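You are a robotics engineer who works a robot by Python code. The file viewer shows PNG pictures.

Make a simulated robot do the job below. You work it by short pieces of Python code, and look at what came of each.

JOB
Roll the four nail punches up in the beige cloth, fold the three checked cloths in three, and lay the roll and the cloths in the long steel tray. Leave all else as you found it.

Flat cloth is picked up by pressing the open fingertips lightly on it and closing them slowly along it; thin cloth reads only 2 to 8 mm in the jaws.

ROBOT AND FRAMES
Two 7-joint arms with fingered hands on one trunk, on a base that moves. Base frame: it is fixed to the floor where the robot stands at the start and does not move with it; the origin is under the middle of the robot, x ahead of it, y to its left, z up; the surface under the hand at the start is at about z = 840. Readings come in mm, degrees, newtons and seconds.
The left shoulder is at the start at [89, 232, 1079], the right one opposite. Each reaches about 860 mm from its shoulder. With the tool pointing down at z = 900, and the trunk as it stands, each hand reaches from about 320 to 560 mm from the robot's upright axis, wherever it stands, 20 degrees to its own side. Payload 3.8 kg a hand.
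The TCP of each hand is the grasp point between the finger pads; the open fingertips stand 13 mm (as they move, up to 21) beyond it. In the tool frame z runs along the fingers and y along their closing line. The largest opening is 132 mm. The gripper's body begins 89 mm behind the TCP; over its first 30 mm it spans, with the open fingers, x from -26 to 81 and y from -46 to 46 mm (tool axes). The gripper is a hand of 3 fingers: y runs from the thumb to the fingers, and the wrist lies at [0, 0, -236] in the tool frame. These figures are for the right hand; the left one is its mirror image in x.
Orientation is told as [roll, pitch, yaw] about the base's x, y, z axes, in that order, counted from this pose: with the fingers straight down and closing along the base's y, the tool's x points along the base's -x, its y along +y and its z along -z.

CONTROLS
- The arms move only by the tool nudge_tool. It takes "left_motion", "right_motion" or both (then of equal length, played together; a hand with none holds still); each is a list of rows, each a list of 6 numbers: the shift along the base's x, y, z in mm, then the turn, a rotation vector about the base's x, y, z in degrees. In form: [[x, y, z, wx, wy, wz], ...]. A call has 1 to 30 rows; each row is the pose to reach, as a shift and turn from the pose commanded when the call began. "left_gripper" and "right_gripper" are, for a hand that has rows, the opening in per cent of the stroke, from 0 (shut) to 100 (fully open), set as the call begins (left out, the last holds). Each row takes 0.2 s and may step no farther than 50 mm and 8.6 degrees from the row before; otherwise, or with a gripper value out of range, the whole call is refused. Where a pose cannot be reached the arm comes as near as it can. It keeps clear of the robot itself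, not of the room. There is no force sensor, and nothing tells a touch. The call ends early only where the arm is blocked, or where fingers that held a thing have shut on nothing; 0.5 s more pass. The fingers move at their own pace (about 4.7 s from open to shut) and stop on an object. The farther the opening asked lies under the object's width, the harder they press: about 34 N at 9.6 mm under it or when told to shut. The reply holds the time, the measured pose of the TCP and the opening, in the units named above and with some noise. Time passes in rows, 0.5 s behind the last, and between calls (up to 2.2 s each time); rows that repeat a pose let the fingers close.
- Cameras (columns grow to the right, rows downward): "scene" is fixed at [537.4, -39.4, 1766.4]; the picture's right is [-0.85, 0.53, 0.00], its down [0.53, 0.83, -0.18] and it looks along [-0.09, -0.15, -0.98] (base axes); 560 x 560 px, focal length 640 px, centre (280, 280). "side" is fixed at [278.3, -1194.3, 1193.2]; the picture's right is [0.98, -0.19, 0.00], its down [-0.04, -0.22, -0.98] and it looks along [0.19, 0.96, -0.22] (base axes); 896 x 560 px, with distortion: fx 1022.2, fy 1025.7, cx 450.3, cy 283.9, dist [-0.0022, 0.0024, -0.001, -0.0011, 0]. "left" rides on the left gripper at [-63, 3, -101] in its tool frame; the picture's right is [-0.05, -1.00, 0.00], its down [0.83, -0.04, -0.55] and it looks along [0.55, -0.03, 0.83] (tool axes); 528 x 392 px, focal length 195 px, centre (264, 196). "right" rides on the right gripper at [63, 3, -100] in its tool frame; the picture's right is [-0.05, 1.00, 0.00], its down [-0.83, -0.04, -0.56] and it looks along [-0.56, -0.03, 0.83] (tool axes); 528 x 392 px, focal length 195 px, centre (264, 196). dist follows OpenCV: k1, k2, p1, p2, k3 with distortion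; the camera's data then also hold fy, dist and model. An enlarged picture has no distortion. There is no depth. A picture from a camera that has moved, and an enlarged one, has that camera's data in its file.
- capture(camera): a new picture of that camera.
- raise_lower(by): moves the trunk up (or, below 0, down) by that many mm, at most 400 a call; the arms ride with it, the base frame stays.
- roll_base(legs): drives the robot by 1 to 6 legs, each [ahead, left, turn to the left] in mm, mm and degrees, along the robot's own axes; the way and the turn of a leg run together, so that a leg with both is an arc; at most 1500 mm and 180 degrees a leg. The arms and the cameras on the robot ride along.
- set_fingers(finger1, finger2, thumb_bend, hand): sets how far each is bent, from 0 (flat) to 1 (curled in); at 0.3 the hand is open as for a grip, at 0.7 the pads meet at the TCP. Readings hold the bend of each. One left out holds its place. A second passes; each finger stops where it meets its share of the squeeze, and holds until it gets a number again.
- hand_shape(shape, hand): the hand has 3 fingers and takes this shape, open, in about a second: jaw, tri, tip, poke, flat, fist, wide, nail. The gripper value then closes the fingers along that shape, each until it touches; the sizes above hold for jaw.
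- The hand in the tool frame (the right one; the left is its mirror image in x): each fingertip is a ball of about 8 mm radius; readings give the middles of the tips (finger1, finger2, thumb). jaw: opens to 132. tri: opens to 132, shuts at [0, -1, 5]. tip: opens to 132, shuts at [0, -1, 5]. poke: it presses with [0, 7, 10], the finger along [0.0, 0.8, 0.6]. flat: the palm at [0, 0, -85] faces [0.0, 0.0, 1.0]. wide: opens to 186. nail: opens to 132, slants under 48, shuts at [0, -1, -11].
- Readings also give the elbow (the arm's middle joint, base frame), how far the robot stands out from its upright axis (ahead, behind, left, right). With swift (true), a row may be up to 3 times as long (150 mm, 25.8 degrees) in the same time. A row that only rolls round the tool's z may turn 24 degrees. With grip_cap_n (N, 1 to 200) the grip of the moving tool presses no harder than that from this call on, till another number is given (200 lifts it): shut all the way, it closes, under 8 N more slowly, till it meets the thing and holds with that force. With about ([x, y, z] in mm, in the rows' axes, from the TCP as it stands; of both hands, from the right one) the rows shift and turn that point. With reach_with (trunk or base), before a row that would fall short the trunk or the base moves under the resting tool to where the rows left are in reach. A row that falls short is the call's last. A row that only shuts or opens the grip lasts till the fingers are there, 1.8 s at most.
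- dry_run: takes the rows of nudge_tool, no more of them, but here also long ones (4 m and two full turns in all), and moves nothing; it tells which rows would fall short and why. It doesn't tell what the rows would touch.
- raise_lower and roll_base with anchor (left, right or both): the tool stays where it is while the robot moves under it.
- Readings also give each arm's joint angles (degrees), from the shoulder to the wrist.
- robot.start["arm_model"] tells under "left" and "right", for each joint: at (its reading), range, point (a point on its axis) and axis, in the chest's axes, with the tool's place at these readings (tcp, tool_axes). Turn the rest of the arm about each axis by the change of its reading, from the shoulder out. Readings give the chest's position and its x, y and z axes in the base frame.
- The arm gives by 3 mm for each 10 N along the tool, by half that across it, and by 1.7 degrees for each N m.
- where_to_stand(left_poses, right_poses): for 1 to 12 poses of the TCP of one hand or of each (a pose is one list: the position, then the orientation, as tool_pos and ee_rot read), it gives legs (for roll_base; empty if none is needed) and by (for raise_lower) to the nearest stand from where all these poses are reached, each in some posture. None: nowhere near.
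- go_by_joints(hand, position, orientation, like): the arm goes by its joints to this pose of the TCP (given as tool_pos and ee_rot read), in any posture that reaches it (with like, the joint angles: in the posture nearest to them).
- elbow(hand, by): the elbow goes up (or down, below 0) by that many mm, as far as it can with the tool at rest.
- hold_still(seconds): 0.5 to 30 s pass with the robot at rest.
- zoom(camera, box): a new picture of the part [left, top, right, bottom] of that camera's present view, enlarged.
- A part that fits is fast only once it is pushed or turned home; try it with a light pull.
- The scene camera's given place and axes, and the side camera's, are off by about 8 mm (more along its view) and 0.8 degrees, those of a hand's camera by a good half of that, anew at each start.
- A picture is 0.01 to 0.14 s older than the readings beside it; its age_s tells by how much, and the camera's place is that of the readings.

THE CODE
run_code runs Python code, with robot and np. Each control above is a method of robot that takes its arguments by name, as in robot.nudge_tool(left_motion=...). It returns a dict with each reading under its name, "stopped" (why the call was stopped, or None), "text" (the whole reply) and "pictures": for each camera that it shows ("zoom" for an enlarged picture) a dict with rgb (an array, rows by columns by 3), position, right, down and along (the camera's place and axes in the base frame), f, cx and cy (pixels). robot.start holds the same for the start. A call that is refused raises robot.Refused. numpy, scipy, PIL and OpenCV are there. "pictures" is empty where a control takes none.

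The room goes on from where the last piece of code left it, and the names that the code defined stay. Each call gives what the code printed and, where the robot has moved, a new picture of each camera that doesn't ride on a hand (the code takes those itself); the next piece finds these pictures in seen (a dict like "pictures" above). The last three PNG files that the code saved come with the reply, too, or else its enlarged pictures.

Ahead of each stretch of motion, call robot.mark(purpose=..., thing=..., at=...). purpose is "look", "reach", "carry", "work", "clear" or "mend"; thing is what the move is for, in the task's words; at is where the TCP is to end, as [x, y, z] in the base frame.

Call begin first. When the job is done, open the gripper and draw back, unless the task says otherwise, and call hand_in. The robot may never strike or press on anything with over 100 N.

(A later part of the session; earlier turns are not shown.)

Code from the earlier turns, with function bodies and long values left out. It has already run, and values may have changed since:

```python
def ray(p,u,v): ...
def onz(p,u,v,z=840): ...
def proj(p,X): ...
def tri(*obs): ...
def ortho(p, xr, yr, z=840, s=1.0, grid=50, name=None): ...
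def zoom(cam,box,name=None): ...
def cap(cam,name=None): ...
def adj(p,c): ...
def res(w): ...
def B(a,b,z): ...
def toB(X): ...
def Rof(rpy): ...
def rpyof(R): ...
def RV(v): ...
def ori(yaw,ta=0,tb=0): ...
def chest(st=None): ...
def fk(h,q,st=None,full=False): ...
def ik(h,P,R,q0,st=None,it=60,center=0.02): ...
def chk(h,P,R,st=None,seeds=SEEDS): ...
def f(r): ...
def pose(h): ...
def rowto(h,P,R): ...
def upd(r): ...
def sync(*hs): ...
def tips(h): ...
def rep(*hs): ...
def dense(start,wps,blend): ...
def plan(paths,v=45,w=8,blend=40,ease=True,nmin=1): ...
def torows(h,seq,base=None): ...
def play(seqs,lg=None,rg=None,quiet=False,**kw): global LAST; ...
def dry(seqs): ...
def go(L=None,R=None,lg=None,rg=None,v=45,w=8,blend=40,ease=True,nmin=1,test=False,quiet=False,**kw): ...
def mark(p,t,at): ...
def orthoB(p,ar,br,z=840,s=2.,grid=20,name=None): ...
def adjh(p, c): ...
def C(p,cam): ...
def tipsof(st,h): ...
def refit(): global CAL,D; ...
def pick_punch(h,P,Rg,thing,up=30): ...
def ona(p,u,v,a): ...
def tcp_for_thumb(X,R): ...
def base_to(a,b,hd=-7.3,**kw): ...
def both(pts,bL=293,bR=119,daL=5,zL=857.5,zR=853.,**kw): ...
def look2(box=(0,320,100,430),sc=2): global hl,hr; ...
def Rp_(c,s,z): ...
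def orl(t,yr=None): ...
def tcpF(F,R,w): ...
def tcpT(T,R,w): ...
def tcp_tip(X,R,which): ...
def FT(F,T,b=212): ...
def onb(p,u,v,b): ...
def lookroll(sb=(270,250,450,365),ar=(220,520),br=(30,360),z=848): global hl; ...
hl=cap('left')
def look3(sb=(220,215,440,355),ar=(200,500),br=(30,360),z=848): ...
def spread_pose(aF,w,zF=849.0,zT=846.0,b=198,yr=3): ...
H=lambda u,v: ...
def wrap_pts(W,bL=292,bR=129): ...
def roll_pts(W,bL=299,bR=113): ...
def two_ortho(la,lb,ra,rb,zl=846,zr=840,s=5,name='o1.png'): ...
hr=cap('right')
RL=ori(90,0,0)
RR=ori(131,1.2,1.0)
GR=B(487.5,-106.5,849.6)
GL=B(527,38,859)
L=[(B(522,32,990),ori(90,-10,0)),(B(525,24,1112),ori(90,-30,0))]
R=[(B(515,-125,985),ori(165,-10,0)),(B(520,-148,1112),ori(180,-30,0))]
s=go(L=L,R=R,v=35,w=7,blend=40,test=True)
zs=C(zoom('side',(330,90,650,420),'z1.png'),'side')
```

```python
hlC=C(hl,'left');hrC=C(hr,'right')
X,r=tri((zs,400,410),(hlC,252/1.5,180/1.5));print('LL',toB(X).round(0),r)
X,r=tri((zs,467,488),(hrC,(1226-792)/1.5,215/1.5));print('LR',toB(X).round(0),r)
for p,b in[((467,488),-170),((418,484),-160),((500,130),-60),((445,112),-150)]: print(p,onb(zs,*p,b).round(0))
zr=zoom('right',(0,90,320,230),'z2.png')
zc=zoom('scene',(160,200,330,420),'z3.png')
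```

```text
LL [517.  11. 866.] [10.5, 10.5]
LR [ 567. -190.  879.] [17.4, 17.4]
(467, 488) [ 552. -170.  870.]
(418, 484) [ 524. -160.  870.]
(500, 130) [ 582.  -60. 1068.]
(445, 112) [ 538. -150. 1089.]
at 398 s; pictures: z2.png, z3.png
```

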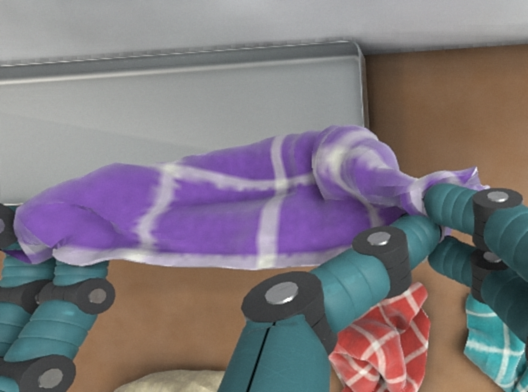

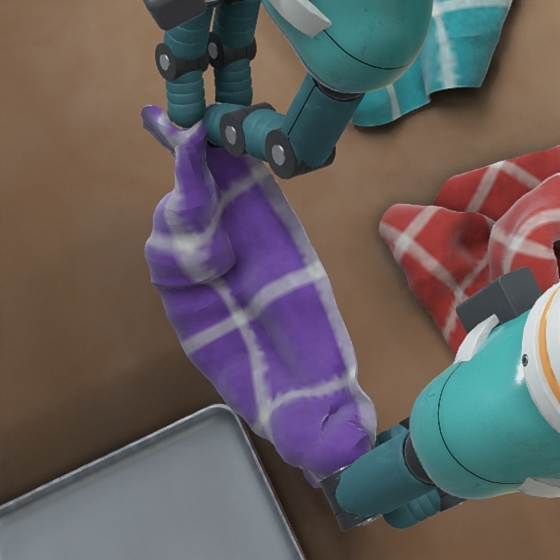

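```python
def zp(W,bL=225,bR=45,dzL=8,daL=6,yL=90,yR=180):
    return [(B(a+daL,bL,z+dzL),ori(yL,t,0)) for a,z,t in W],[(B(a,bR,z),ori(yR,t,0)) for a,z,t in W]
L,R=zp([(548,1112,-25)])
W=[(535,1085,-18),(505,1052,-10),(467,1014,-3)]
L2,R2=zp(W)
s=go(L=L+L2,R=R+R2,v=25,w=6,blend=30,test=True)
s=go(L=L,R=R,v=28,w=6,test=True)
mark('work','purple checked cloth',L2[-1][0])
play(s,quiet=True)
go(L=L2,R=R2,v=16,w=5,blend=20)
def lookZ(sb=(380,170,600,340),ar=(400,620),br=(-30,290),cb=(200,340,440,560)):
    global zs
    zs=C(zoom('side',sb,'z1.png'),'side')
    look2((0,392,0,528),1.5)
    orthoB(C(zoom('scene',cb),'scene'),ar,br,z=848,s=3,name='o1.png')
lookZ()
```

```text
15 rows every row is in reach
10 rows every row is in reach
left t 403.2 tcp [ 473.9  224.6 1021.9] err [ 0.9 -0.4 -0.1] [-0.1 -0.2  0. ] open 0.0 q [144, 80, -98, 96, -66, 92, 45] 
   tips [[470.8, 237.4, 1015.6], [470.4, 212.9, 1015.8], [480.7, 224.9, 1017.4]] tipz [6.1 5.9 4.9]
right t 403.2 tcp [ 467.6   44.9 1014. ] err [ 0.6 -0.1  0. ] [ 0.1 -0.2  0.1] open 0.0 q [143, 28, -86, 68, -66, 92, -20] 
   tips [[479.9, 41.3, 1008.3], [456.5, 42.1, 1008.2], [467.8, 52.2, 1010.1]] tipz [6.4 5.2 3.9]
at 404 s; pictures: scene, side, z1.png, h.png, o1.png
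```

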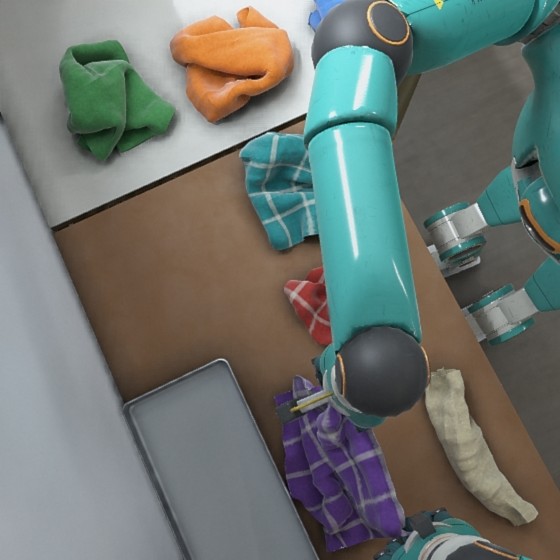

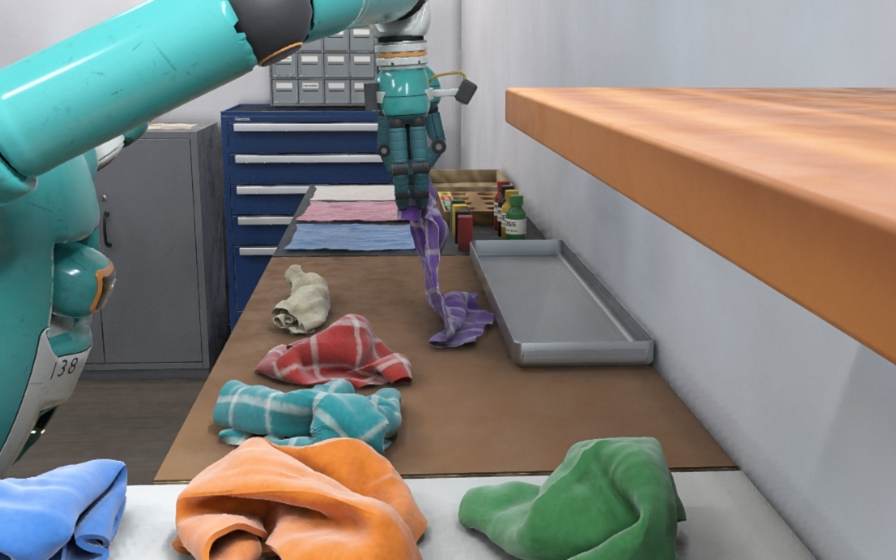

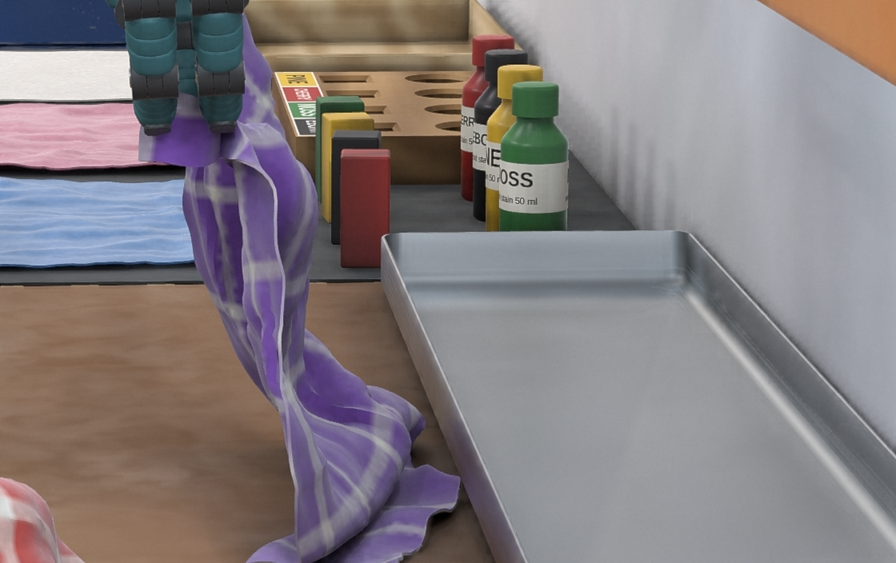

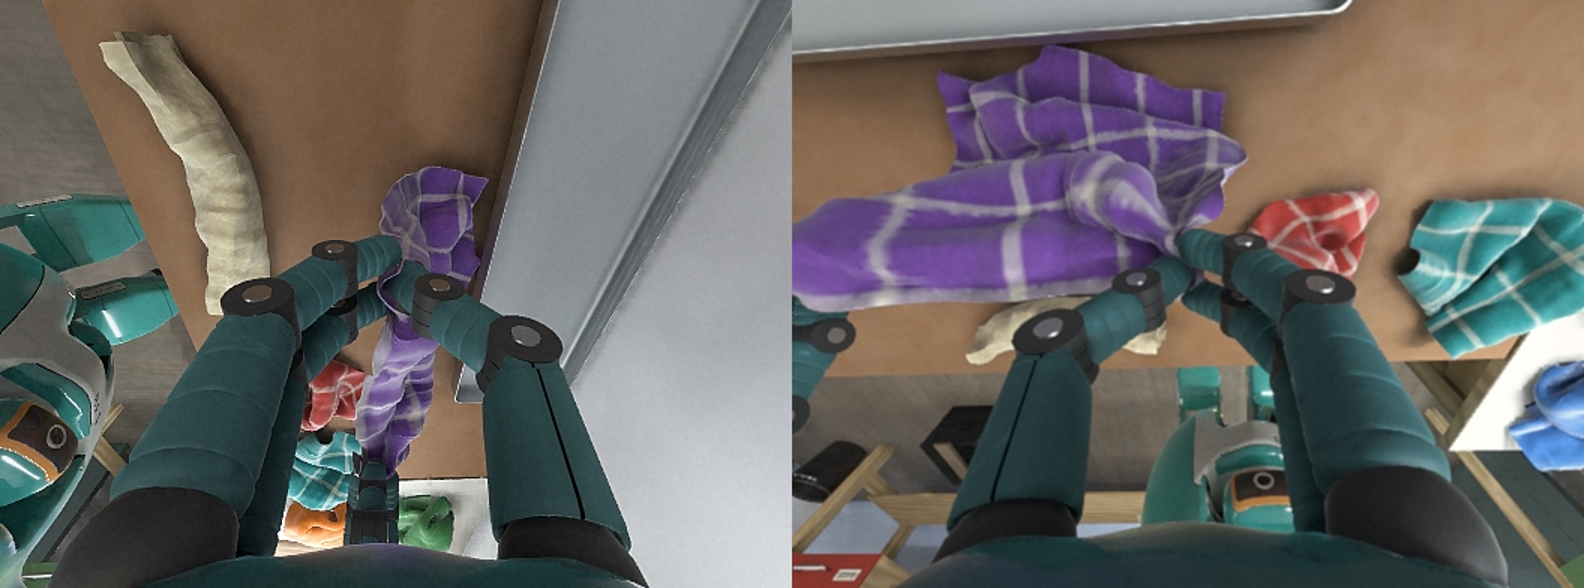

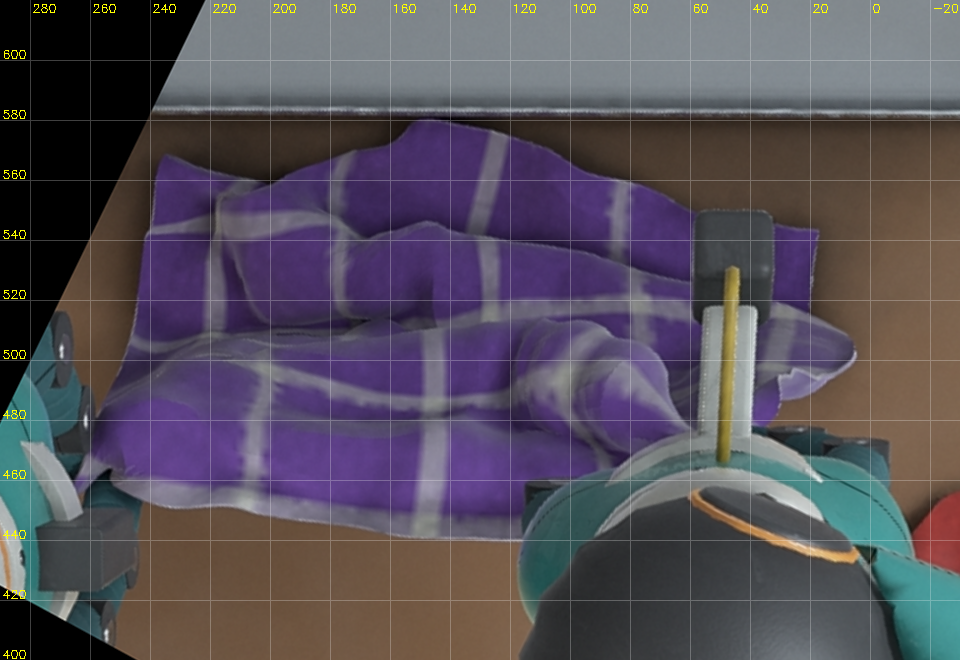

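```python
L2,R2=zp([(410,1004,0)],bL=227,bR=43,dzL=2,daL=8)
mark('work','purple checked cloth',L2[-1][0])
go(L=L2,R=R2,v=14,w=5)
lookZ((330,200,550,370),ar=(380,600))
```

```text
left t 405.6 tcp [ 418.6  226.4 1006.6] err [ 0.6 -0.6  0.6] [ 0.1 -0.1 -0.1] open 0.0 q [144, 86, -97, 108, -64, 93, 50] 
   tips [[415.3, 239.2, 1000.5], [414.8, 214.7, 1000.7], [425.1, 226.7, 1001.7]] tipz [6.1 5.9 4.9]
right t 405.6 tcp [ 410.6   42.5 1004.2] err [ 0.6 -0.5  0.2] [-0.2 -0.   0.1] open 0.0 q [143, 32, -84, 81, -64, 91, -11] 
   tips [[422.6, 38.9, 997.8], [399.2, 39.7, 999.0], [410.6, 49.8, 1000.3]] tipz [6.4 5.2 3.9]
at 406 s; pictures: scene, side, z1.png, h.png, o1.png
```

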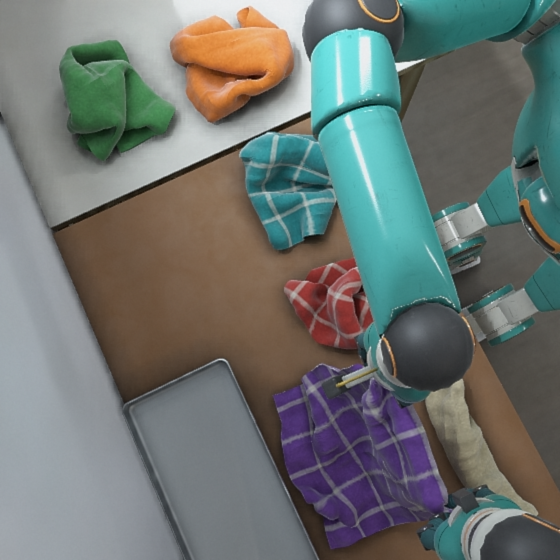

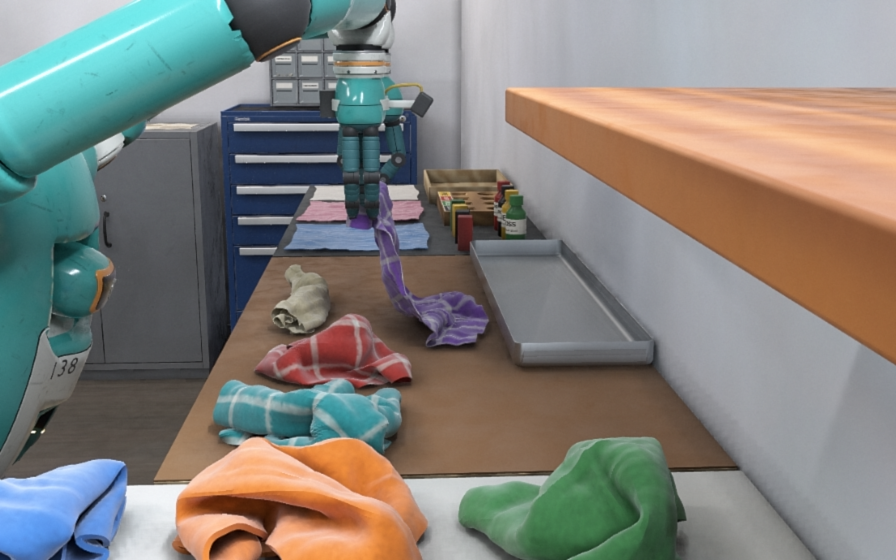

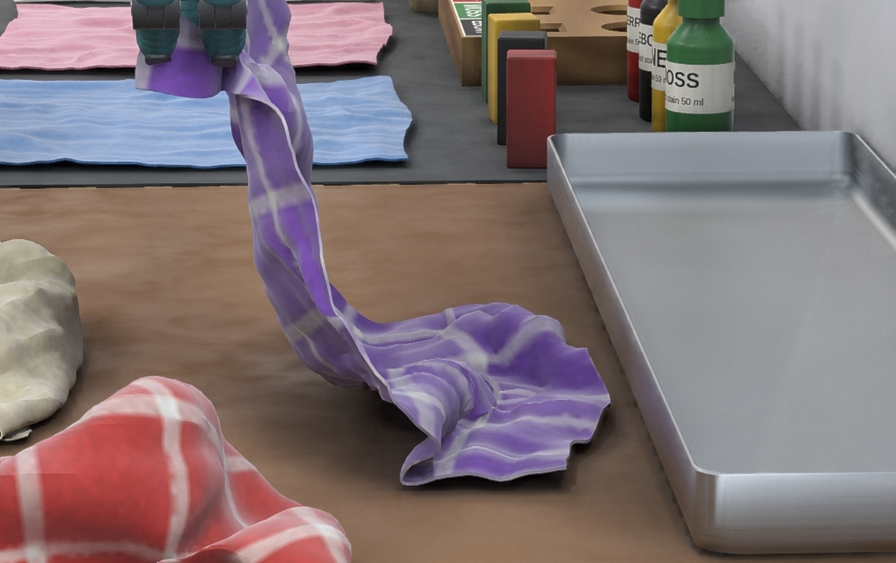

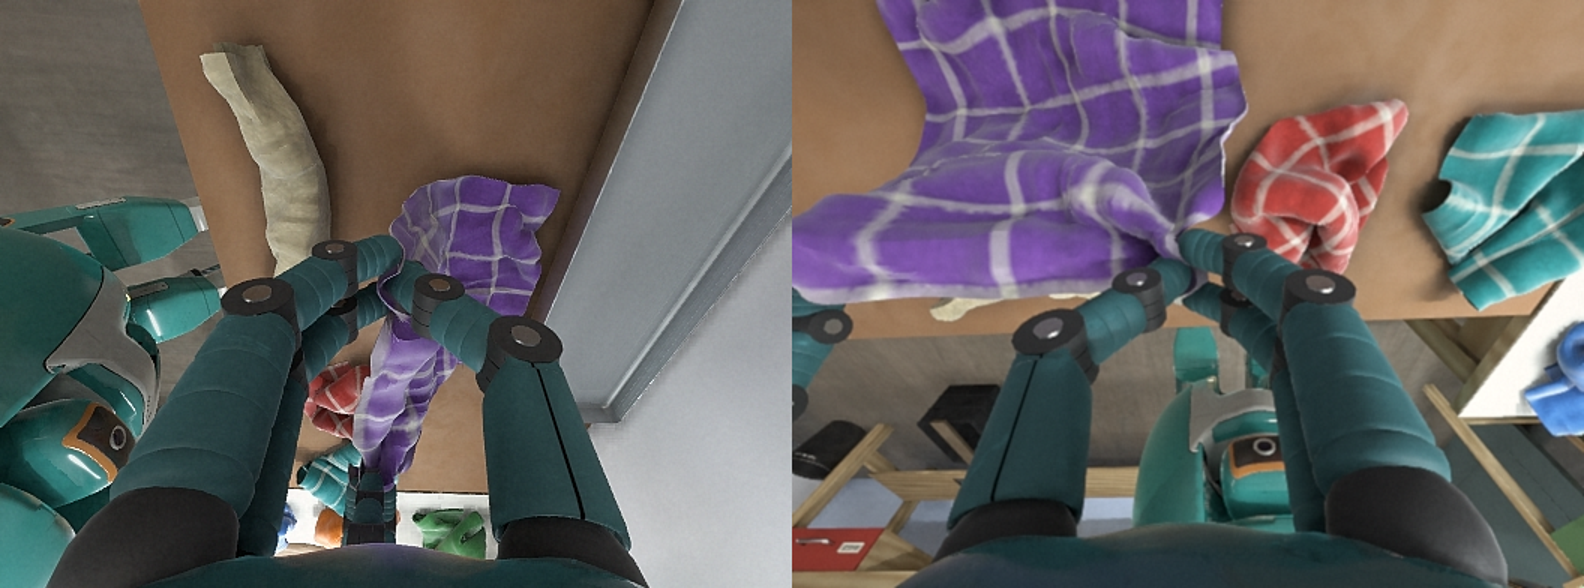

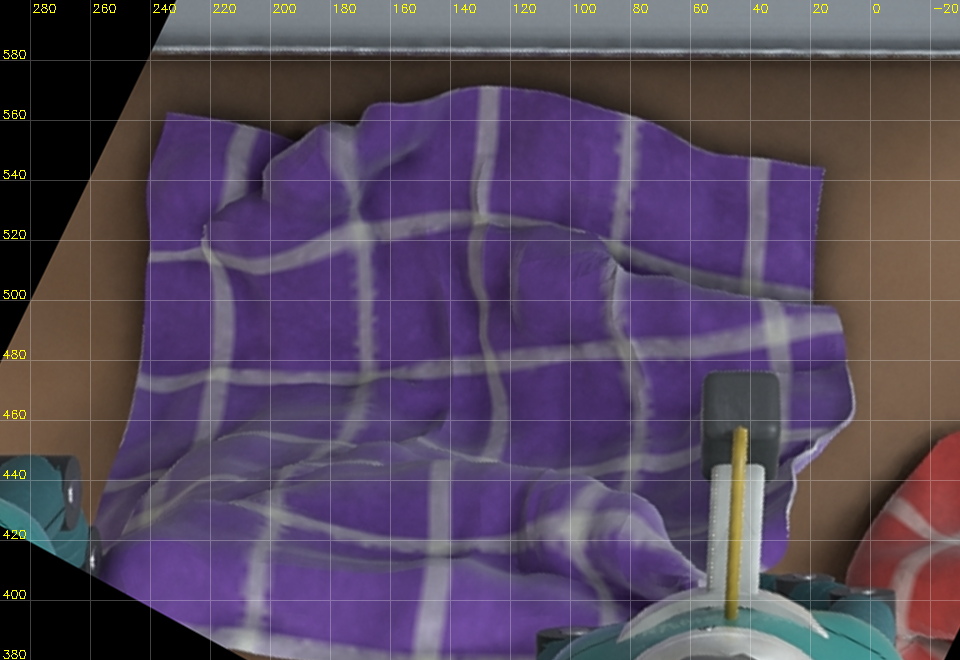

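```python
L2=[(B(392,228,965),ori(90,0,0)),(B(368,229,905),ori(90,0,0))]
R2=[(B(368,42,975),ori(180,0,0)),(B(343,42,905),ori(180,0,0))]
mark('work','purple checked cloth',L2[-1][0])
go(L=L2,R=R2,v=16,w=5)
lookZ((300,230,520,370),ar=(330,600))
```

```text
left t 408.2 tcp [368.7 228.8 904.8] err [ 0.7 -0.2 -0.2] [ 0.2 -0.2 -0.1] open 0.0 q [137, 92, -102, 126, -74, 80, 58] 
   tips [[365.4, 241.6, 898.7], [364.9, 217.1, 898.8], [375.2, 229.1, 899.9]] tipz [6.1 5.9 4.9]
right t 408.2 tcp [342.7  41.8 904.5] err [-0.3 -0.2 -0.5] [-0.1 -0.1  0.2] open 0.0 q [138, 32, -88, 102, -70, 78, 5] 
   tips [[354.7, 38.2, 898.1], [331.3, 38.9, 899.3], [342.7, 49.1, 900.6]] tipz [6.4 5.2 3.9]
at 408 s; pictures: scene, side, z1.png, h.png, o1.png
```

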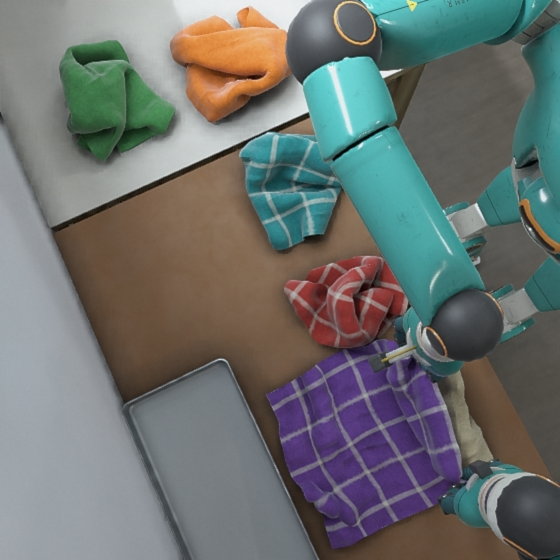

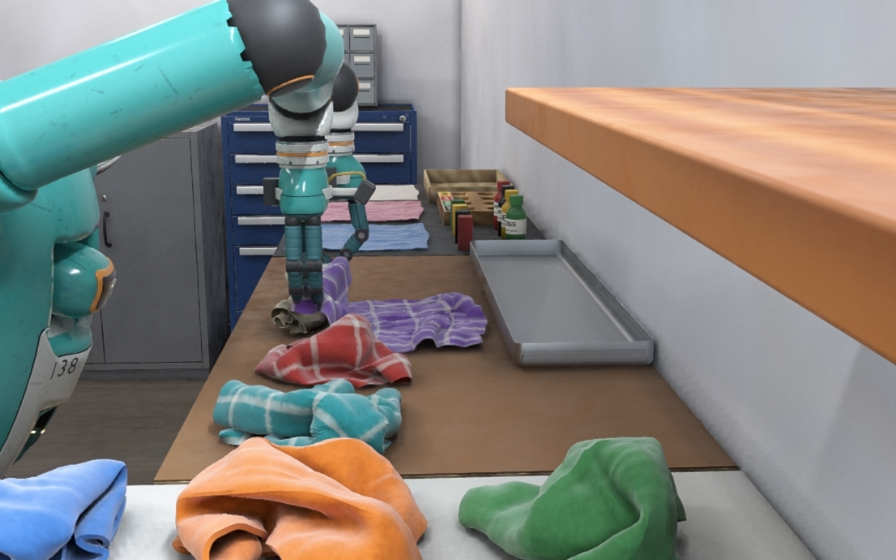

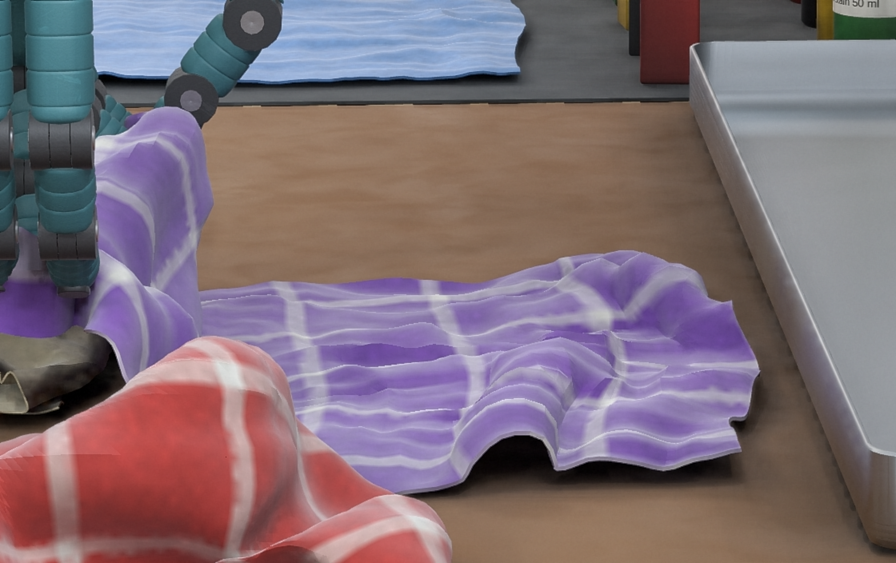

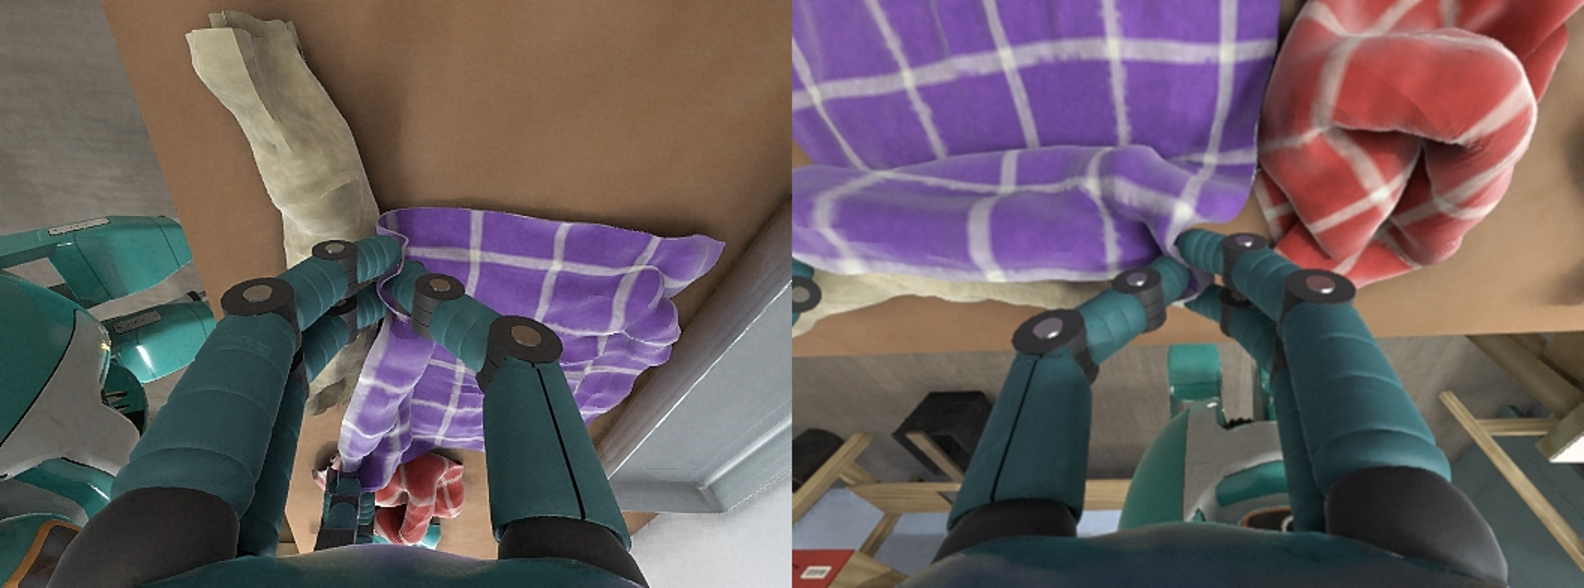

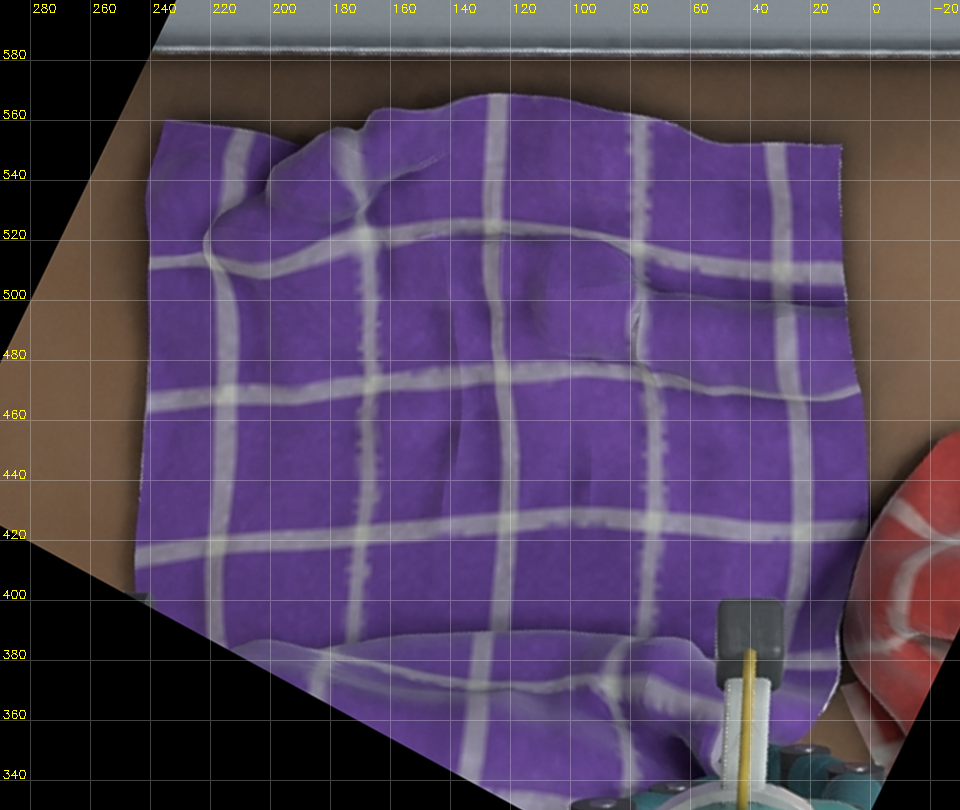

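```python
L2=[(B(392,228,918),ori(90,14,0)),(B(420,227,910),ori(90,30,0)),(B(441,226,886),ori(90,44,0))]
R2=[(B(378,44,922),ori(180,8,0)),(B(413,46,912),ori(180,18,0)),(B(436,47,886),ori(180,28,0))]
s=go(L=L2,R=R2,v=13,w=5,blend=20,test=True)
mark('work','purple checked cloth',L2[-1][0])
if 'short' not in dry(s): play(s)
lookZ((330,240,530,365),ar=(340,600))
```

```text
11 rows every row is in reach
left t 410.8 tcp [441.2 225.  886.1] err [ 0.2 -1.   0.1] [0.3 0.1 0.1] open 0.0 q [122, 56, -106, 61, -47, 114, 28] 
   tips [[434.6, 236.9, 883.7], [434.4, 213.3, 884.4], [442.4, 225.3, 878.1]] tipz [6.3 5.9 4.9]
right t 410.8 tcp [435.5  46.4 885.4] err [-0.5 -0.6 -0.6] [ 0.2 -0.  -0.1] open 0.0 q [126, 16, -86, 44, -54, 103, -34] 
   tips [[443.1, 42.8, 874.1], [423.0, 43.6, 886.2], [433.7, 53.7, 882.0]] tipz [6.4 5.2 3.9]
at 411 s; pictures: scene, side, z1.png, h.png, o1.png
```

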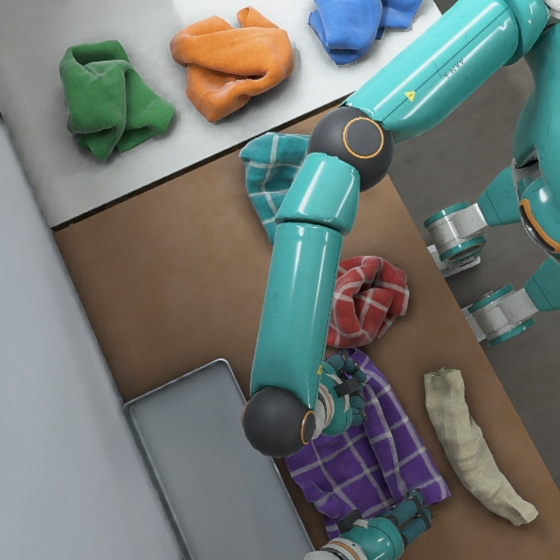

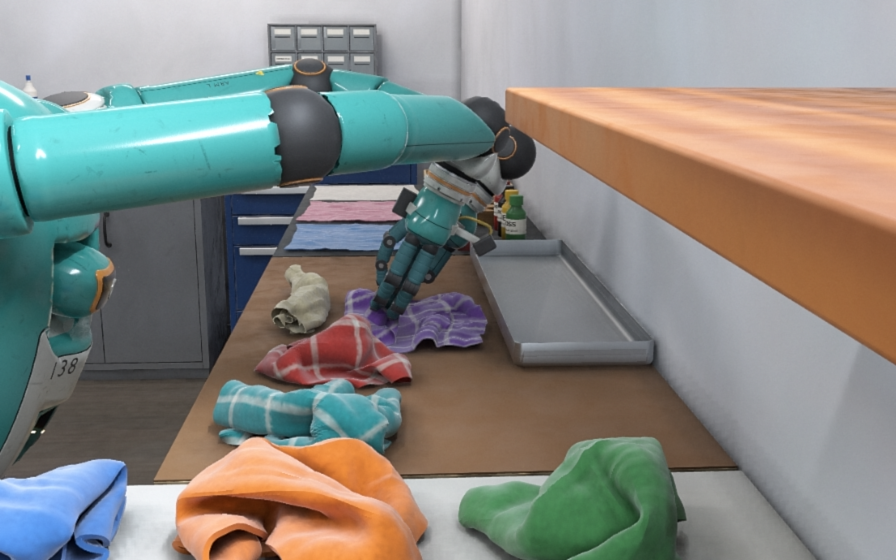

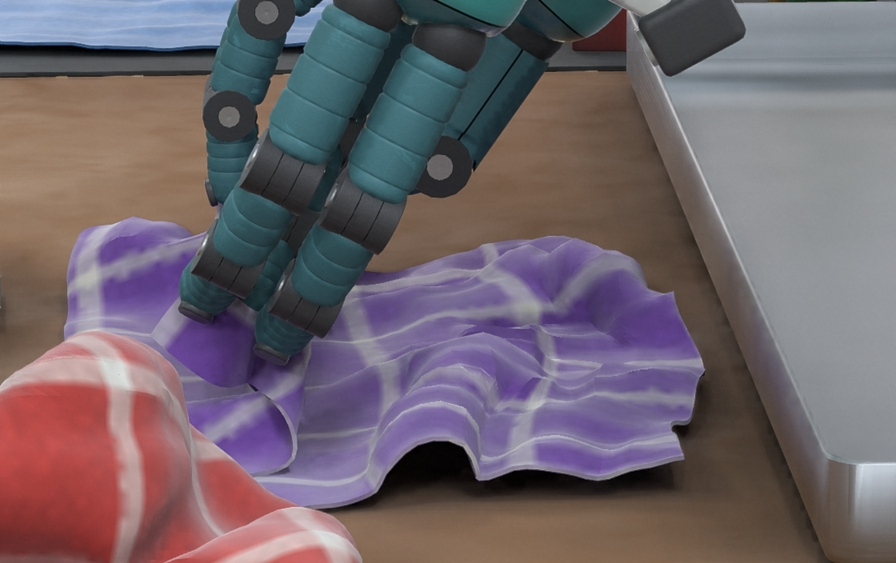

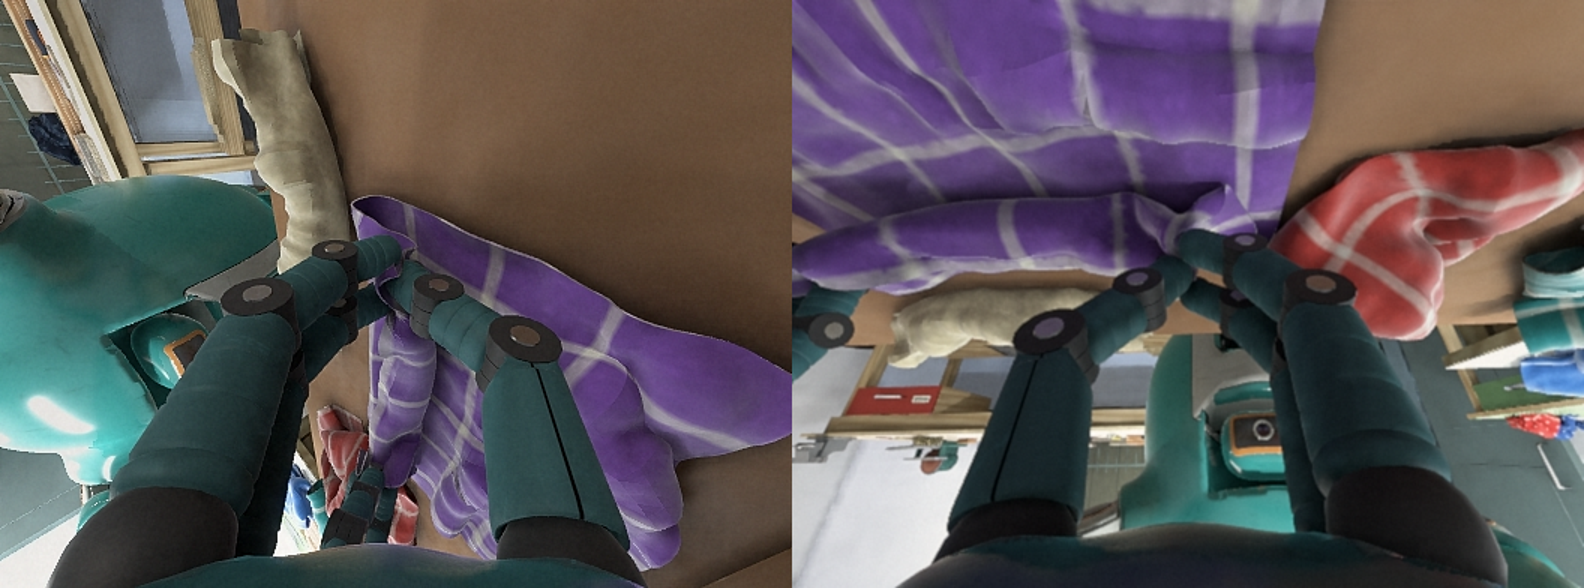

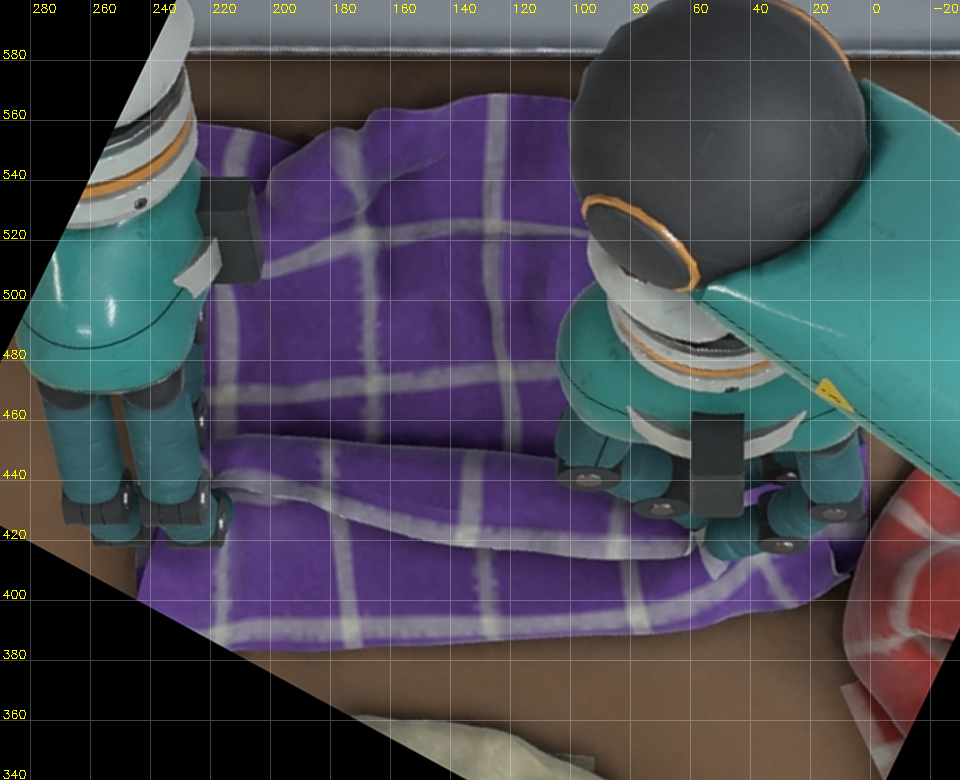

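```python
def zp(W,bL=226,bR=45,dzL=-6,daL=10,yL=90,yR=180):
    return [(B(a+daL,bL,z+dzL),ori(yL,t,0)) for a,z,t in W],[(B(a,bR,z),ori(yR,t,0)) for a,z,t in W]
L2,R2=zp([(448,945,10),(462,992,0)])
mark('work','purple checked cloth',L2[-1][0])
go(L=L2,R=R2,v=18,w=7,blend=20)
lookZ((370,200,570,365),ar=(400,600))
```

```text
left t 413.2 tcp [473.  225.2 985.9] err [ 1.  -0.8 -0.1] [-0.2  0.3 -0. ] open 0.0 q [142, 79, -102, 96, -65, 89, 44] 
   tips [[470.0, 237.1, 979.6], [469.2, 213.5, 980.1], [479.5, 225.5, 981.0]] tipz [6.3 5.9 4.9]
right t 413.2 tcp [462.5  44.8 991.8] err [ 0.5 -0.2 -0.2] [-0.  -0.1 -0. ] open 0.0 q [141, 28, -87, 68, -64, 91, -21] 
   tips [[474.5, 41.2, 985.4], [451.1, 42.0, 986.6], [462.5, 52.1, 987.9]] tipz [6.4 5.2 3.9]
at 413 s; pictures: scene, side, z1.png, h.png, o1.png
```

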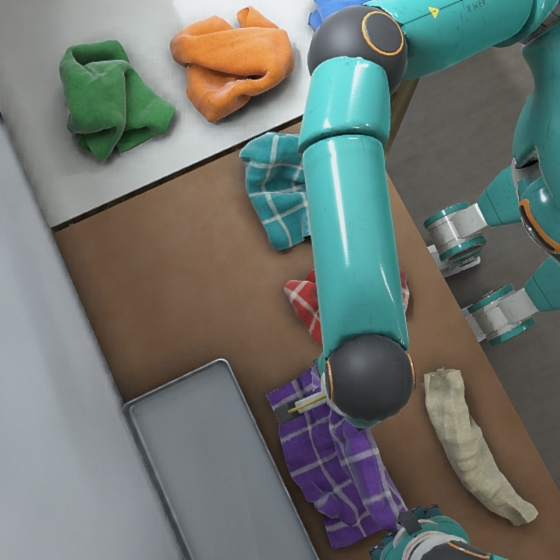

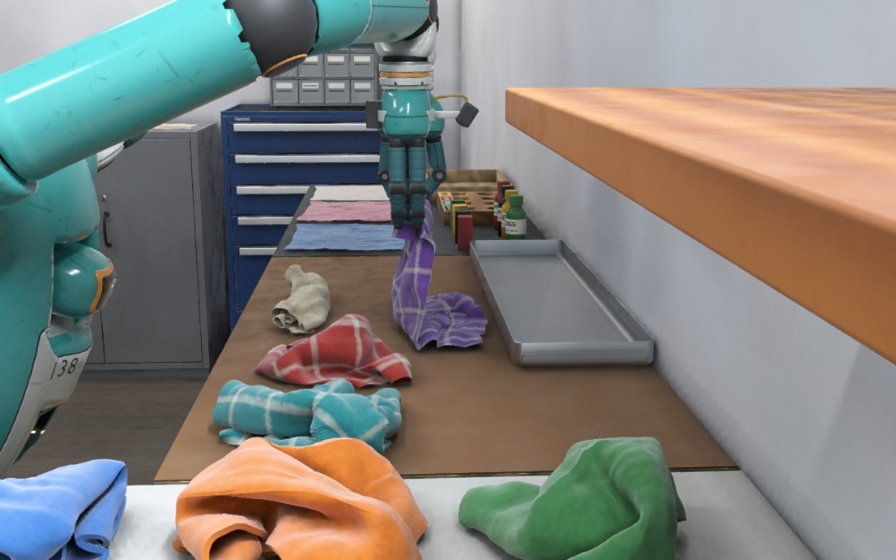

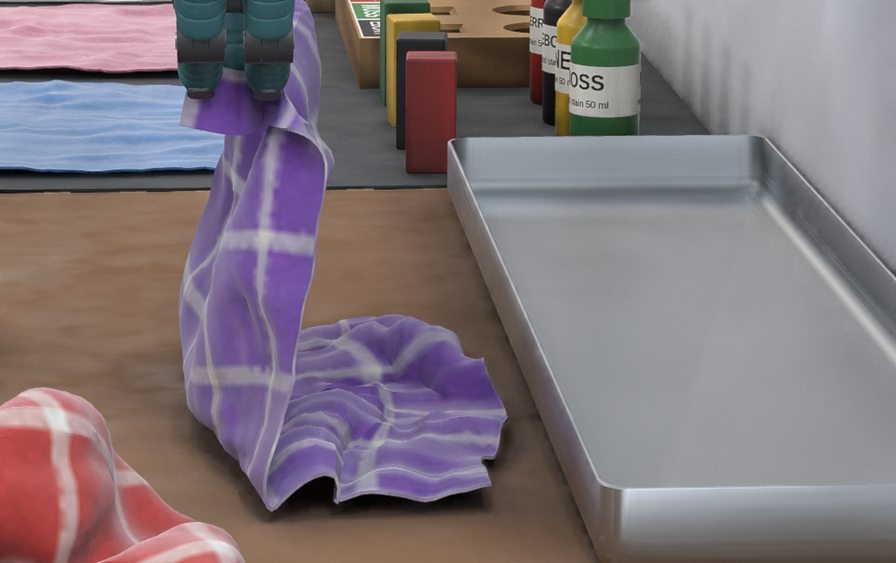

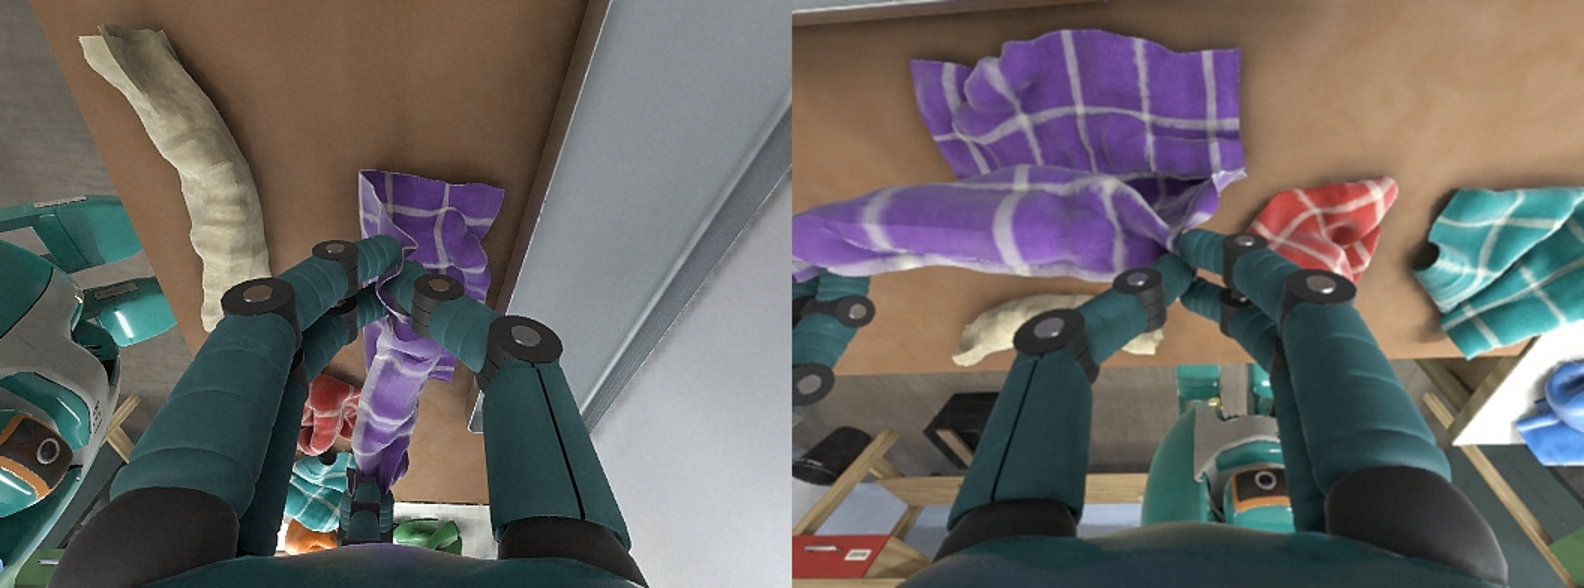

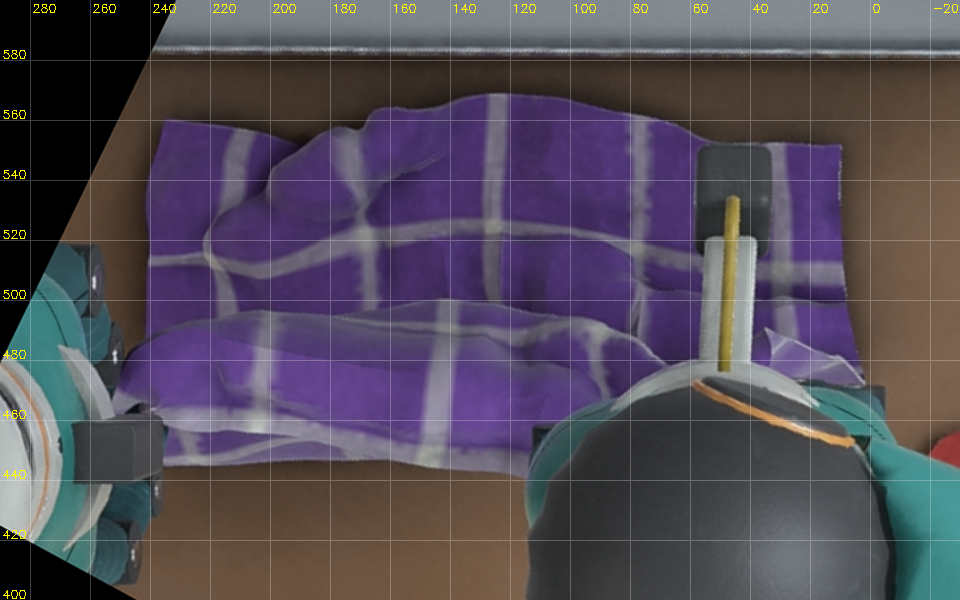

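```python
L2=[(B(492,226,1010),ori(90,0,0)),(B(530,226,985),ori(90,0,0)),(B(566,226,948),ori(90,0,0))]
R2=[(B(476,45,1002),ori(180,0,0)),(B(512,45,975),ori(180,0,0)),(B(548,45,938),ori(180,0,0))]
s=go(L=L2,R=R2,v=14,w=5,blend=15,test=True)
mark('work','purple checked cloth',L2[-1][0])
if 'short' not in dry(s): play(s)
lookZ((380,220,580,365),ar=(400,620))
```

```text
11 rows every row is in reach
left t 415.9 tcp [566.8 225.8 947.4] err [ 0.8 -0.2 -0.6] [-0.  -0.2  0. ] open 0.0 q [133, 65, -101, 72, -67, 87, 32] 
   tips [[563.8, 237.7, 941.1], [563.0, 214.1, 941.5], [573.3, 226.1, 942.5]] tipz [6.3 5.9 4.9]
right t 415.9 tcp [548.3  44.4 937.4] err [ 0.3 -0.6 -0.6] [ 0.1  0.2 -0. ] open 0.0 q [134, 16, -90, 38, -69, 92, -40] 
   tips [[560.3, 40.8, 931.0], [536.9, 41.6, 932.2], [548.3, 51.7, 933.5]] tipz [6.4 5.2 3.9]
at 416 s; pictures: scene, side, z1.png, h.png, o1.png
```

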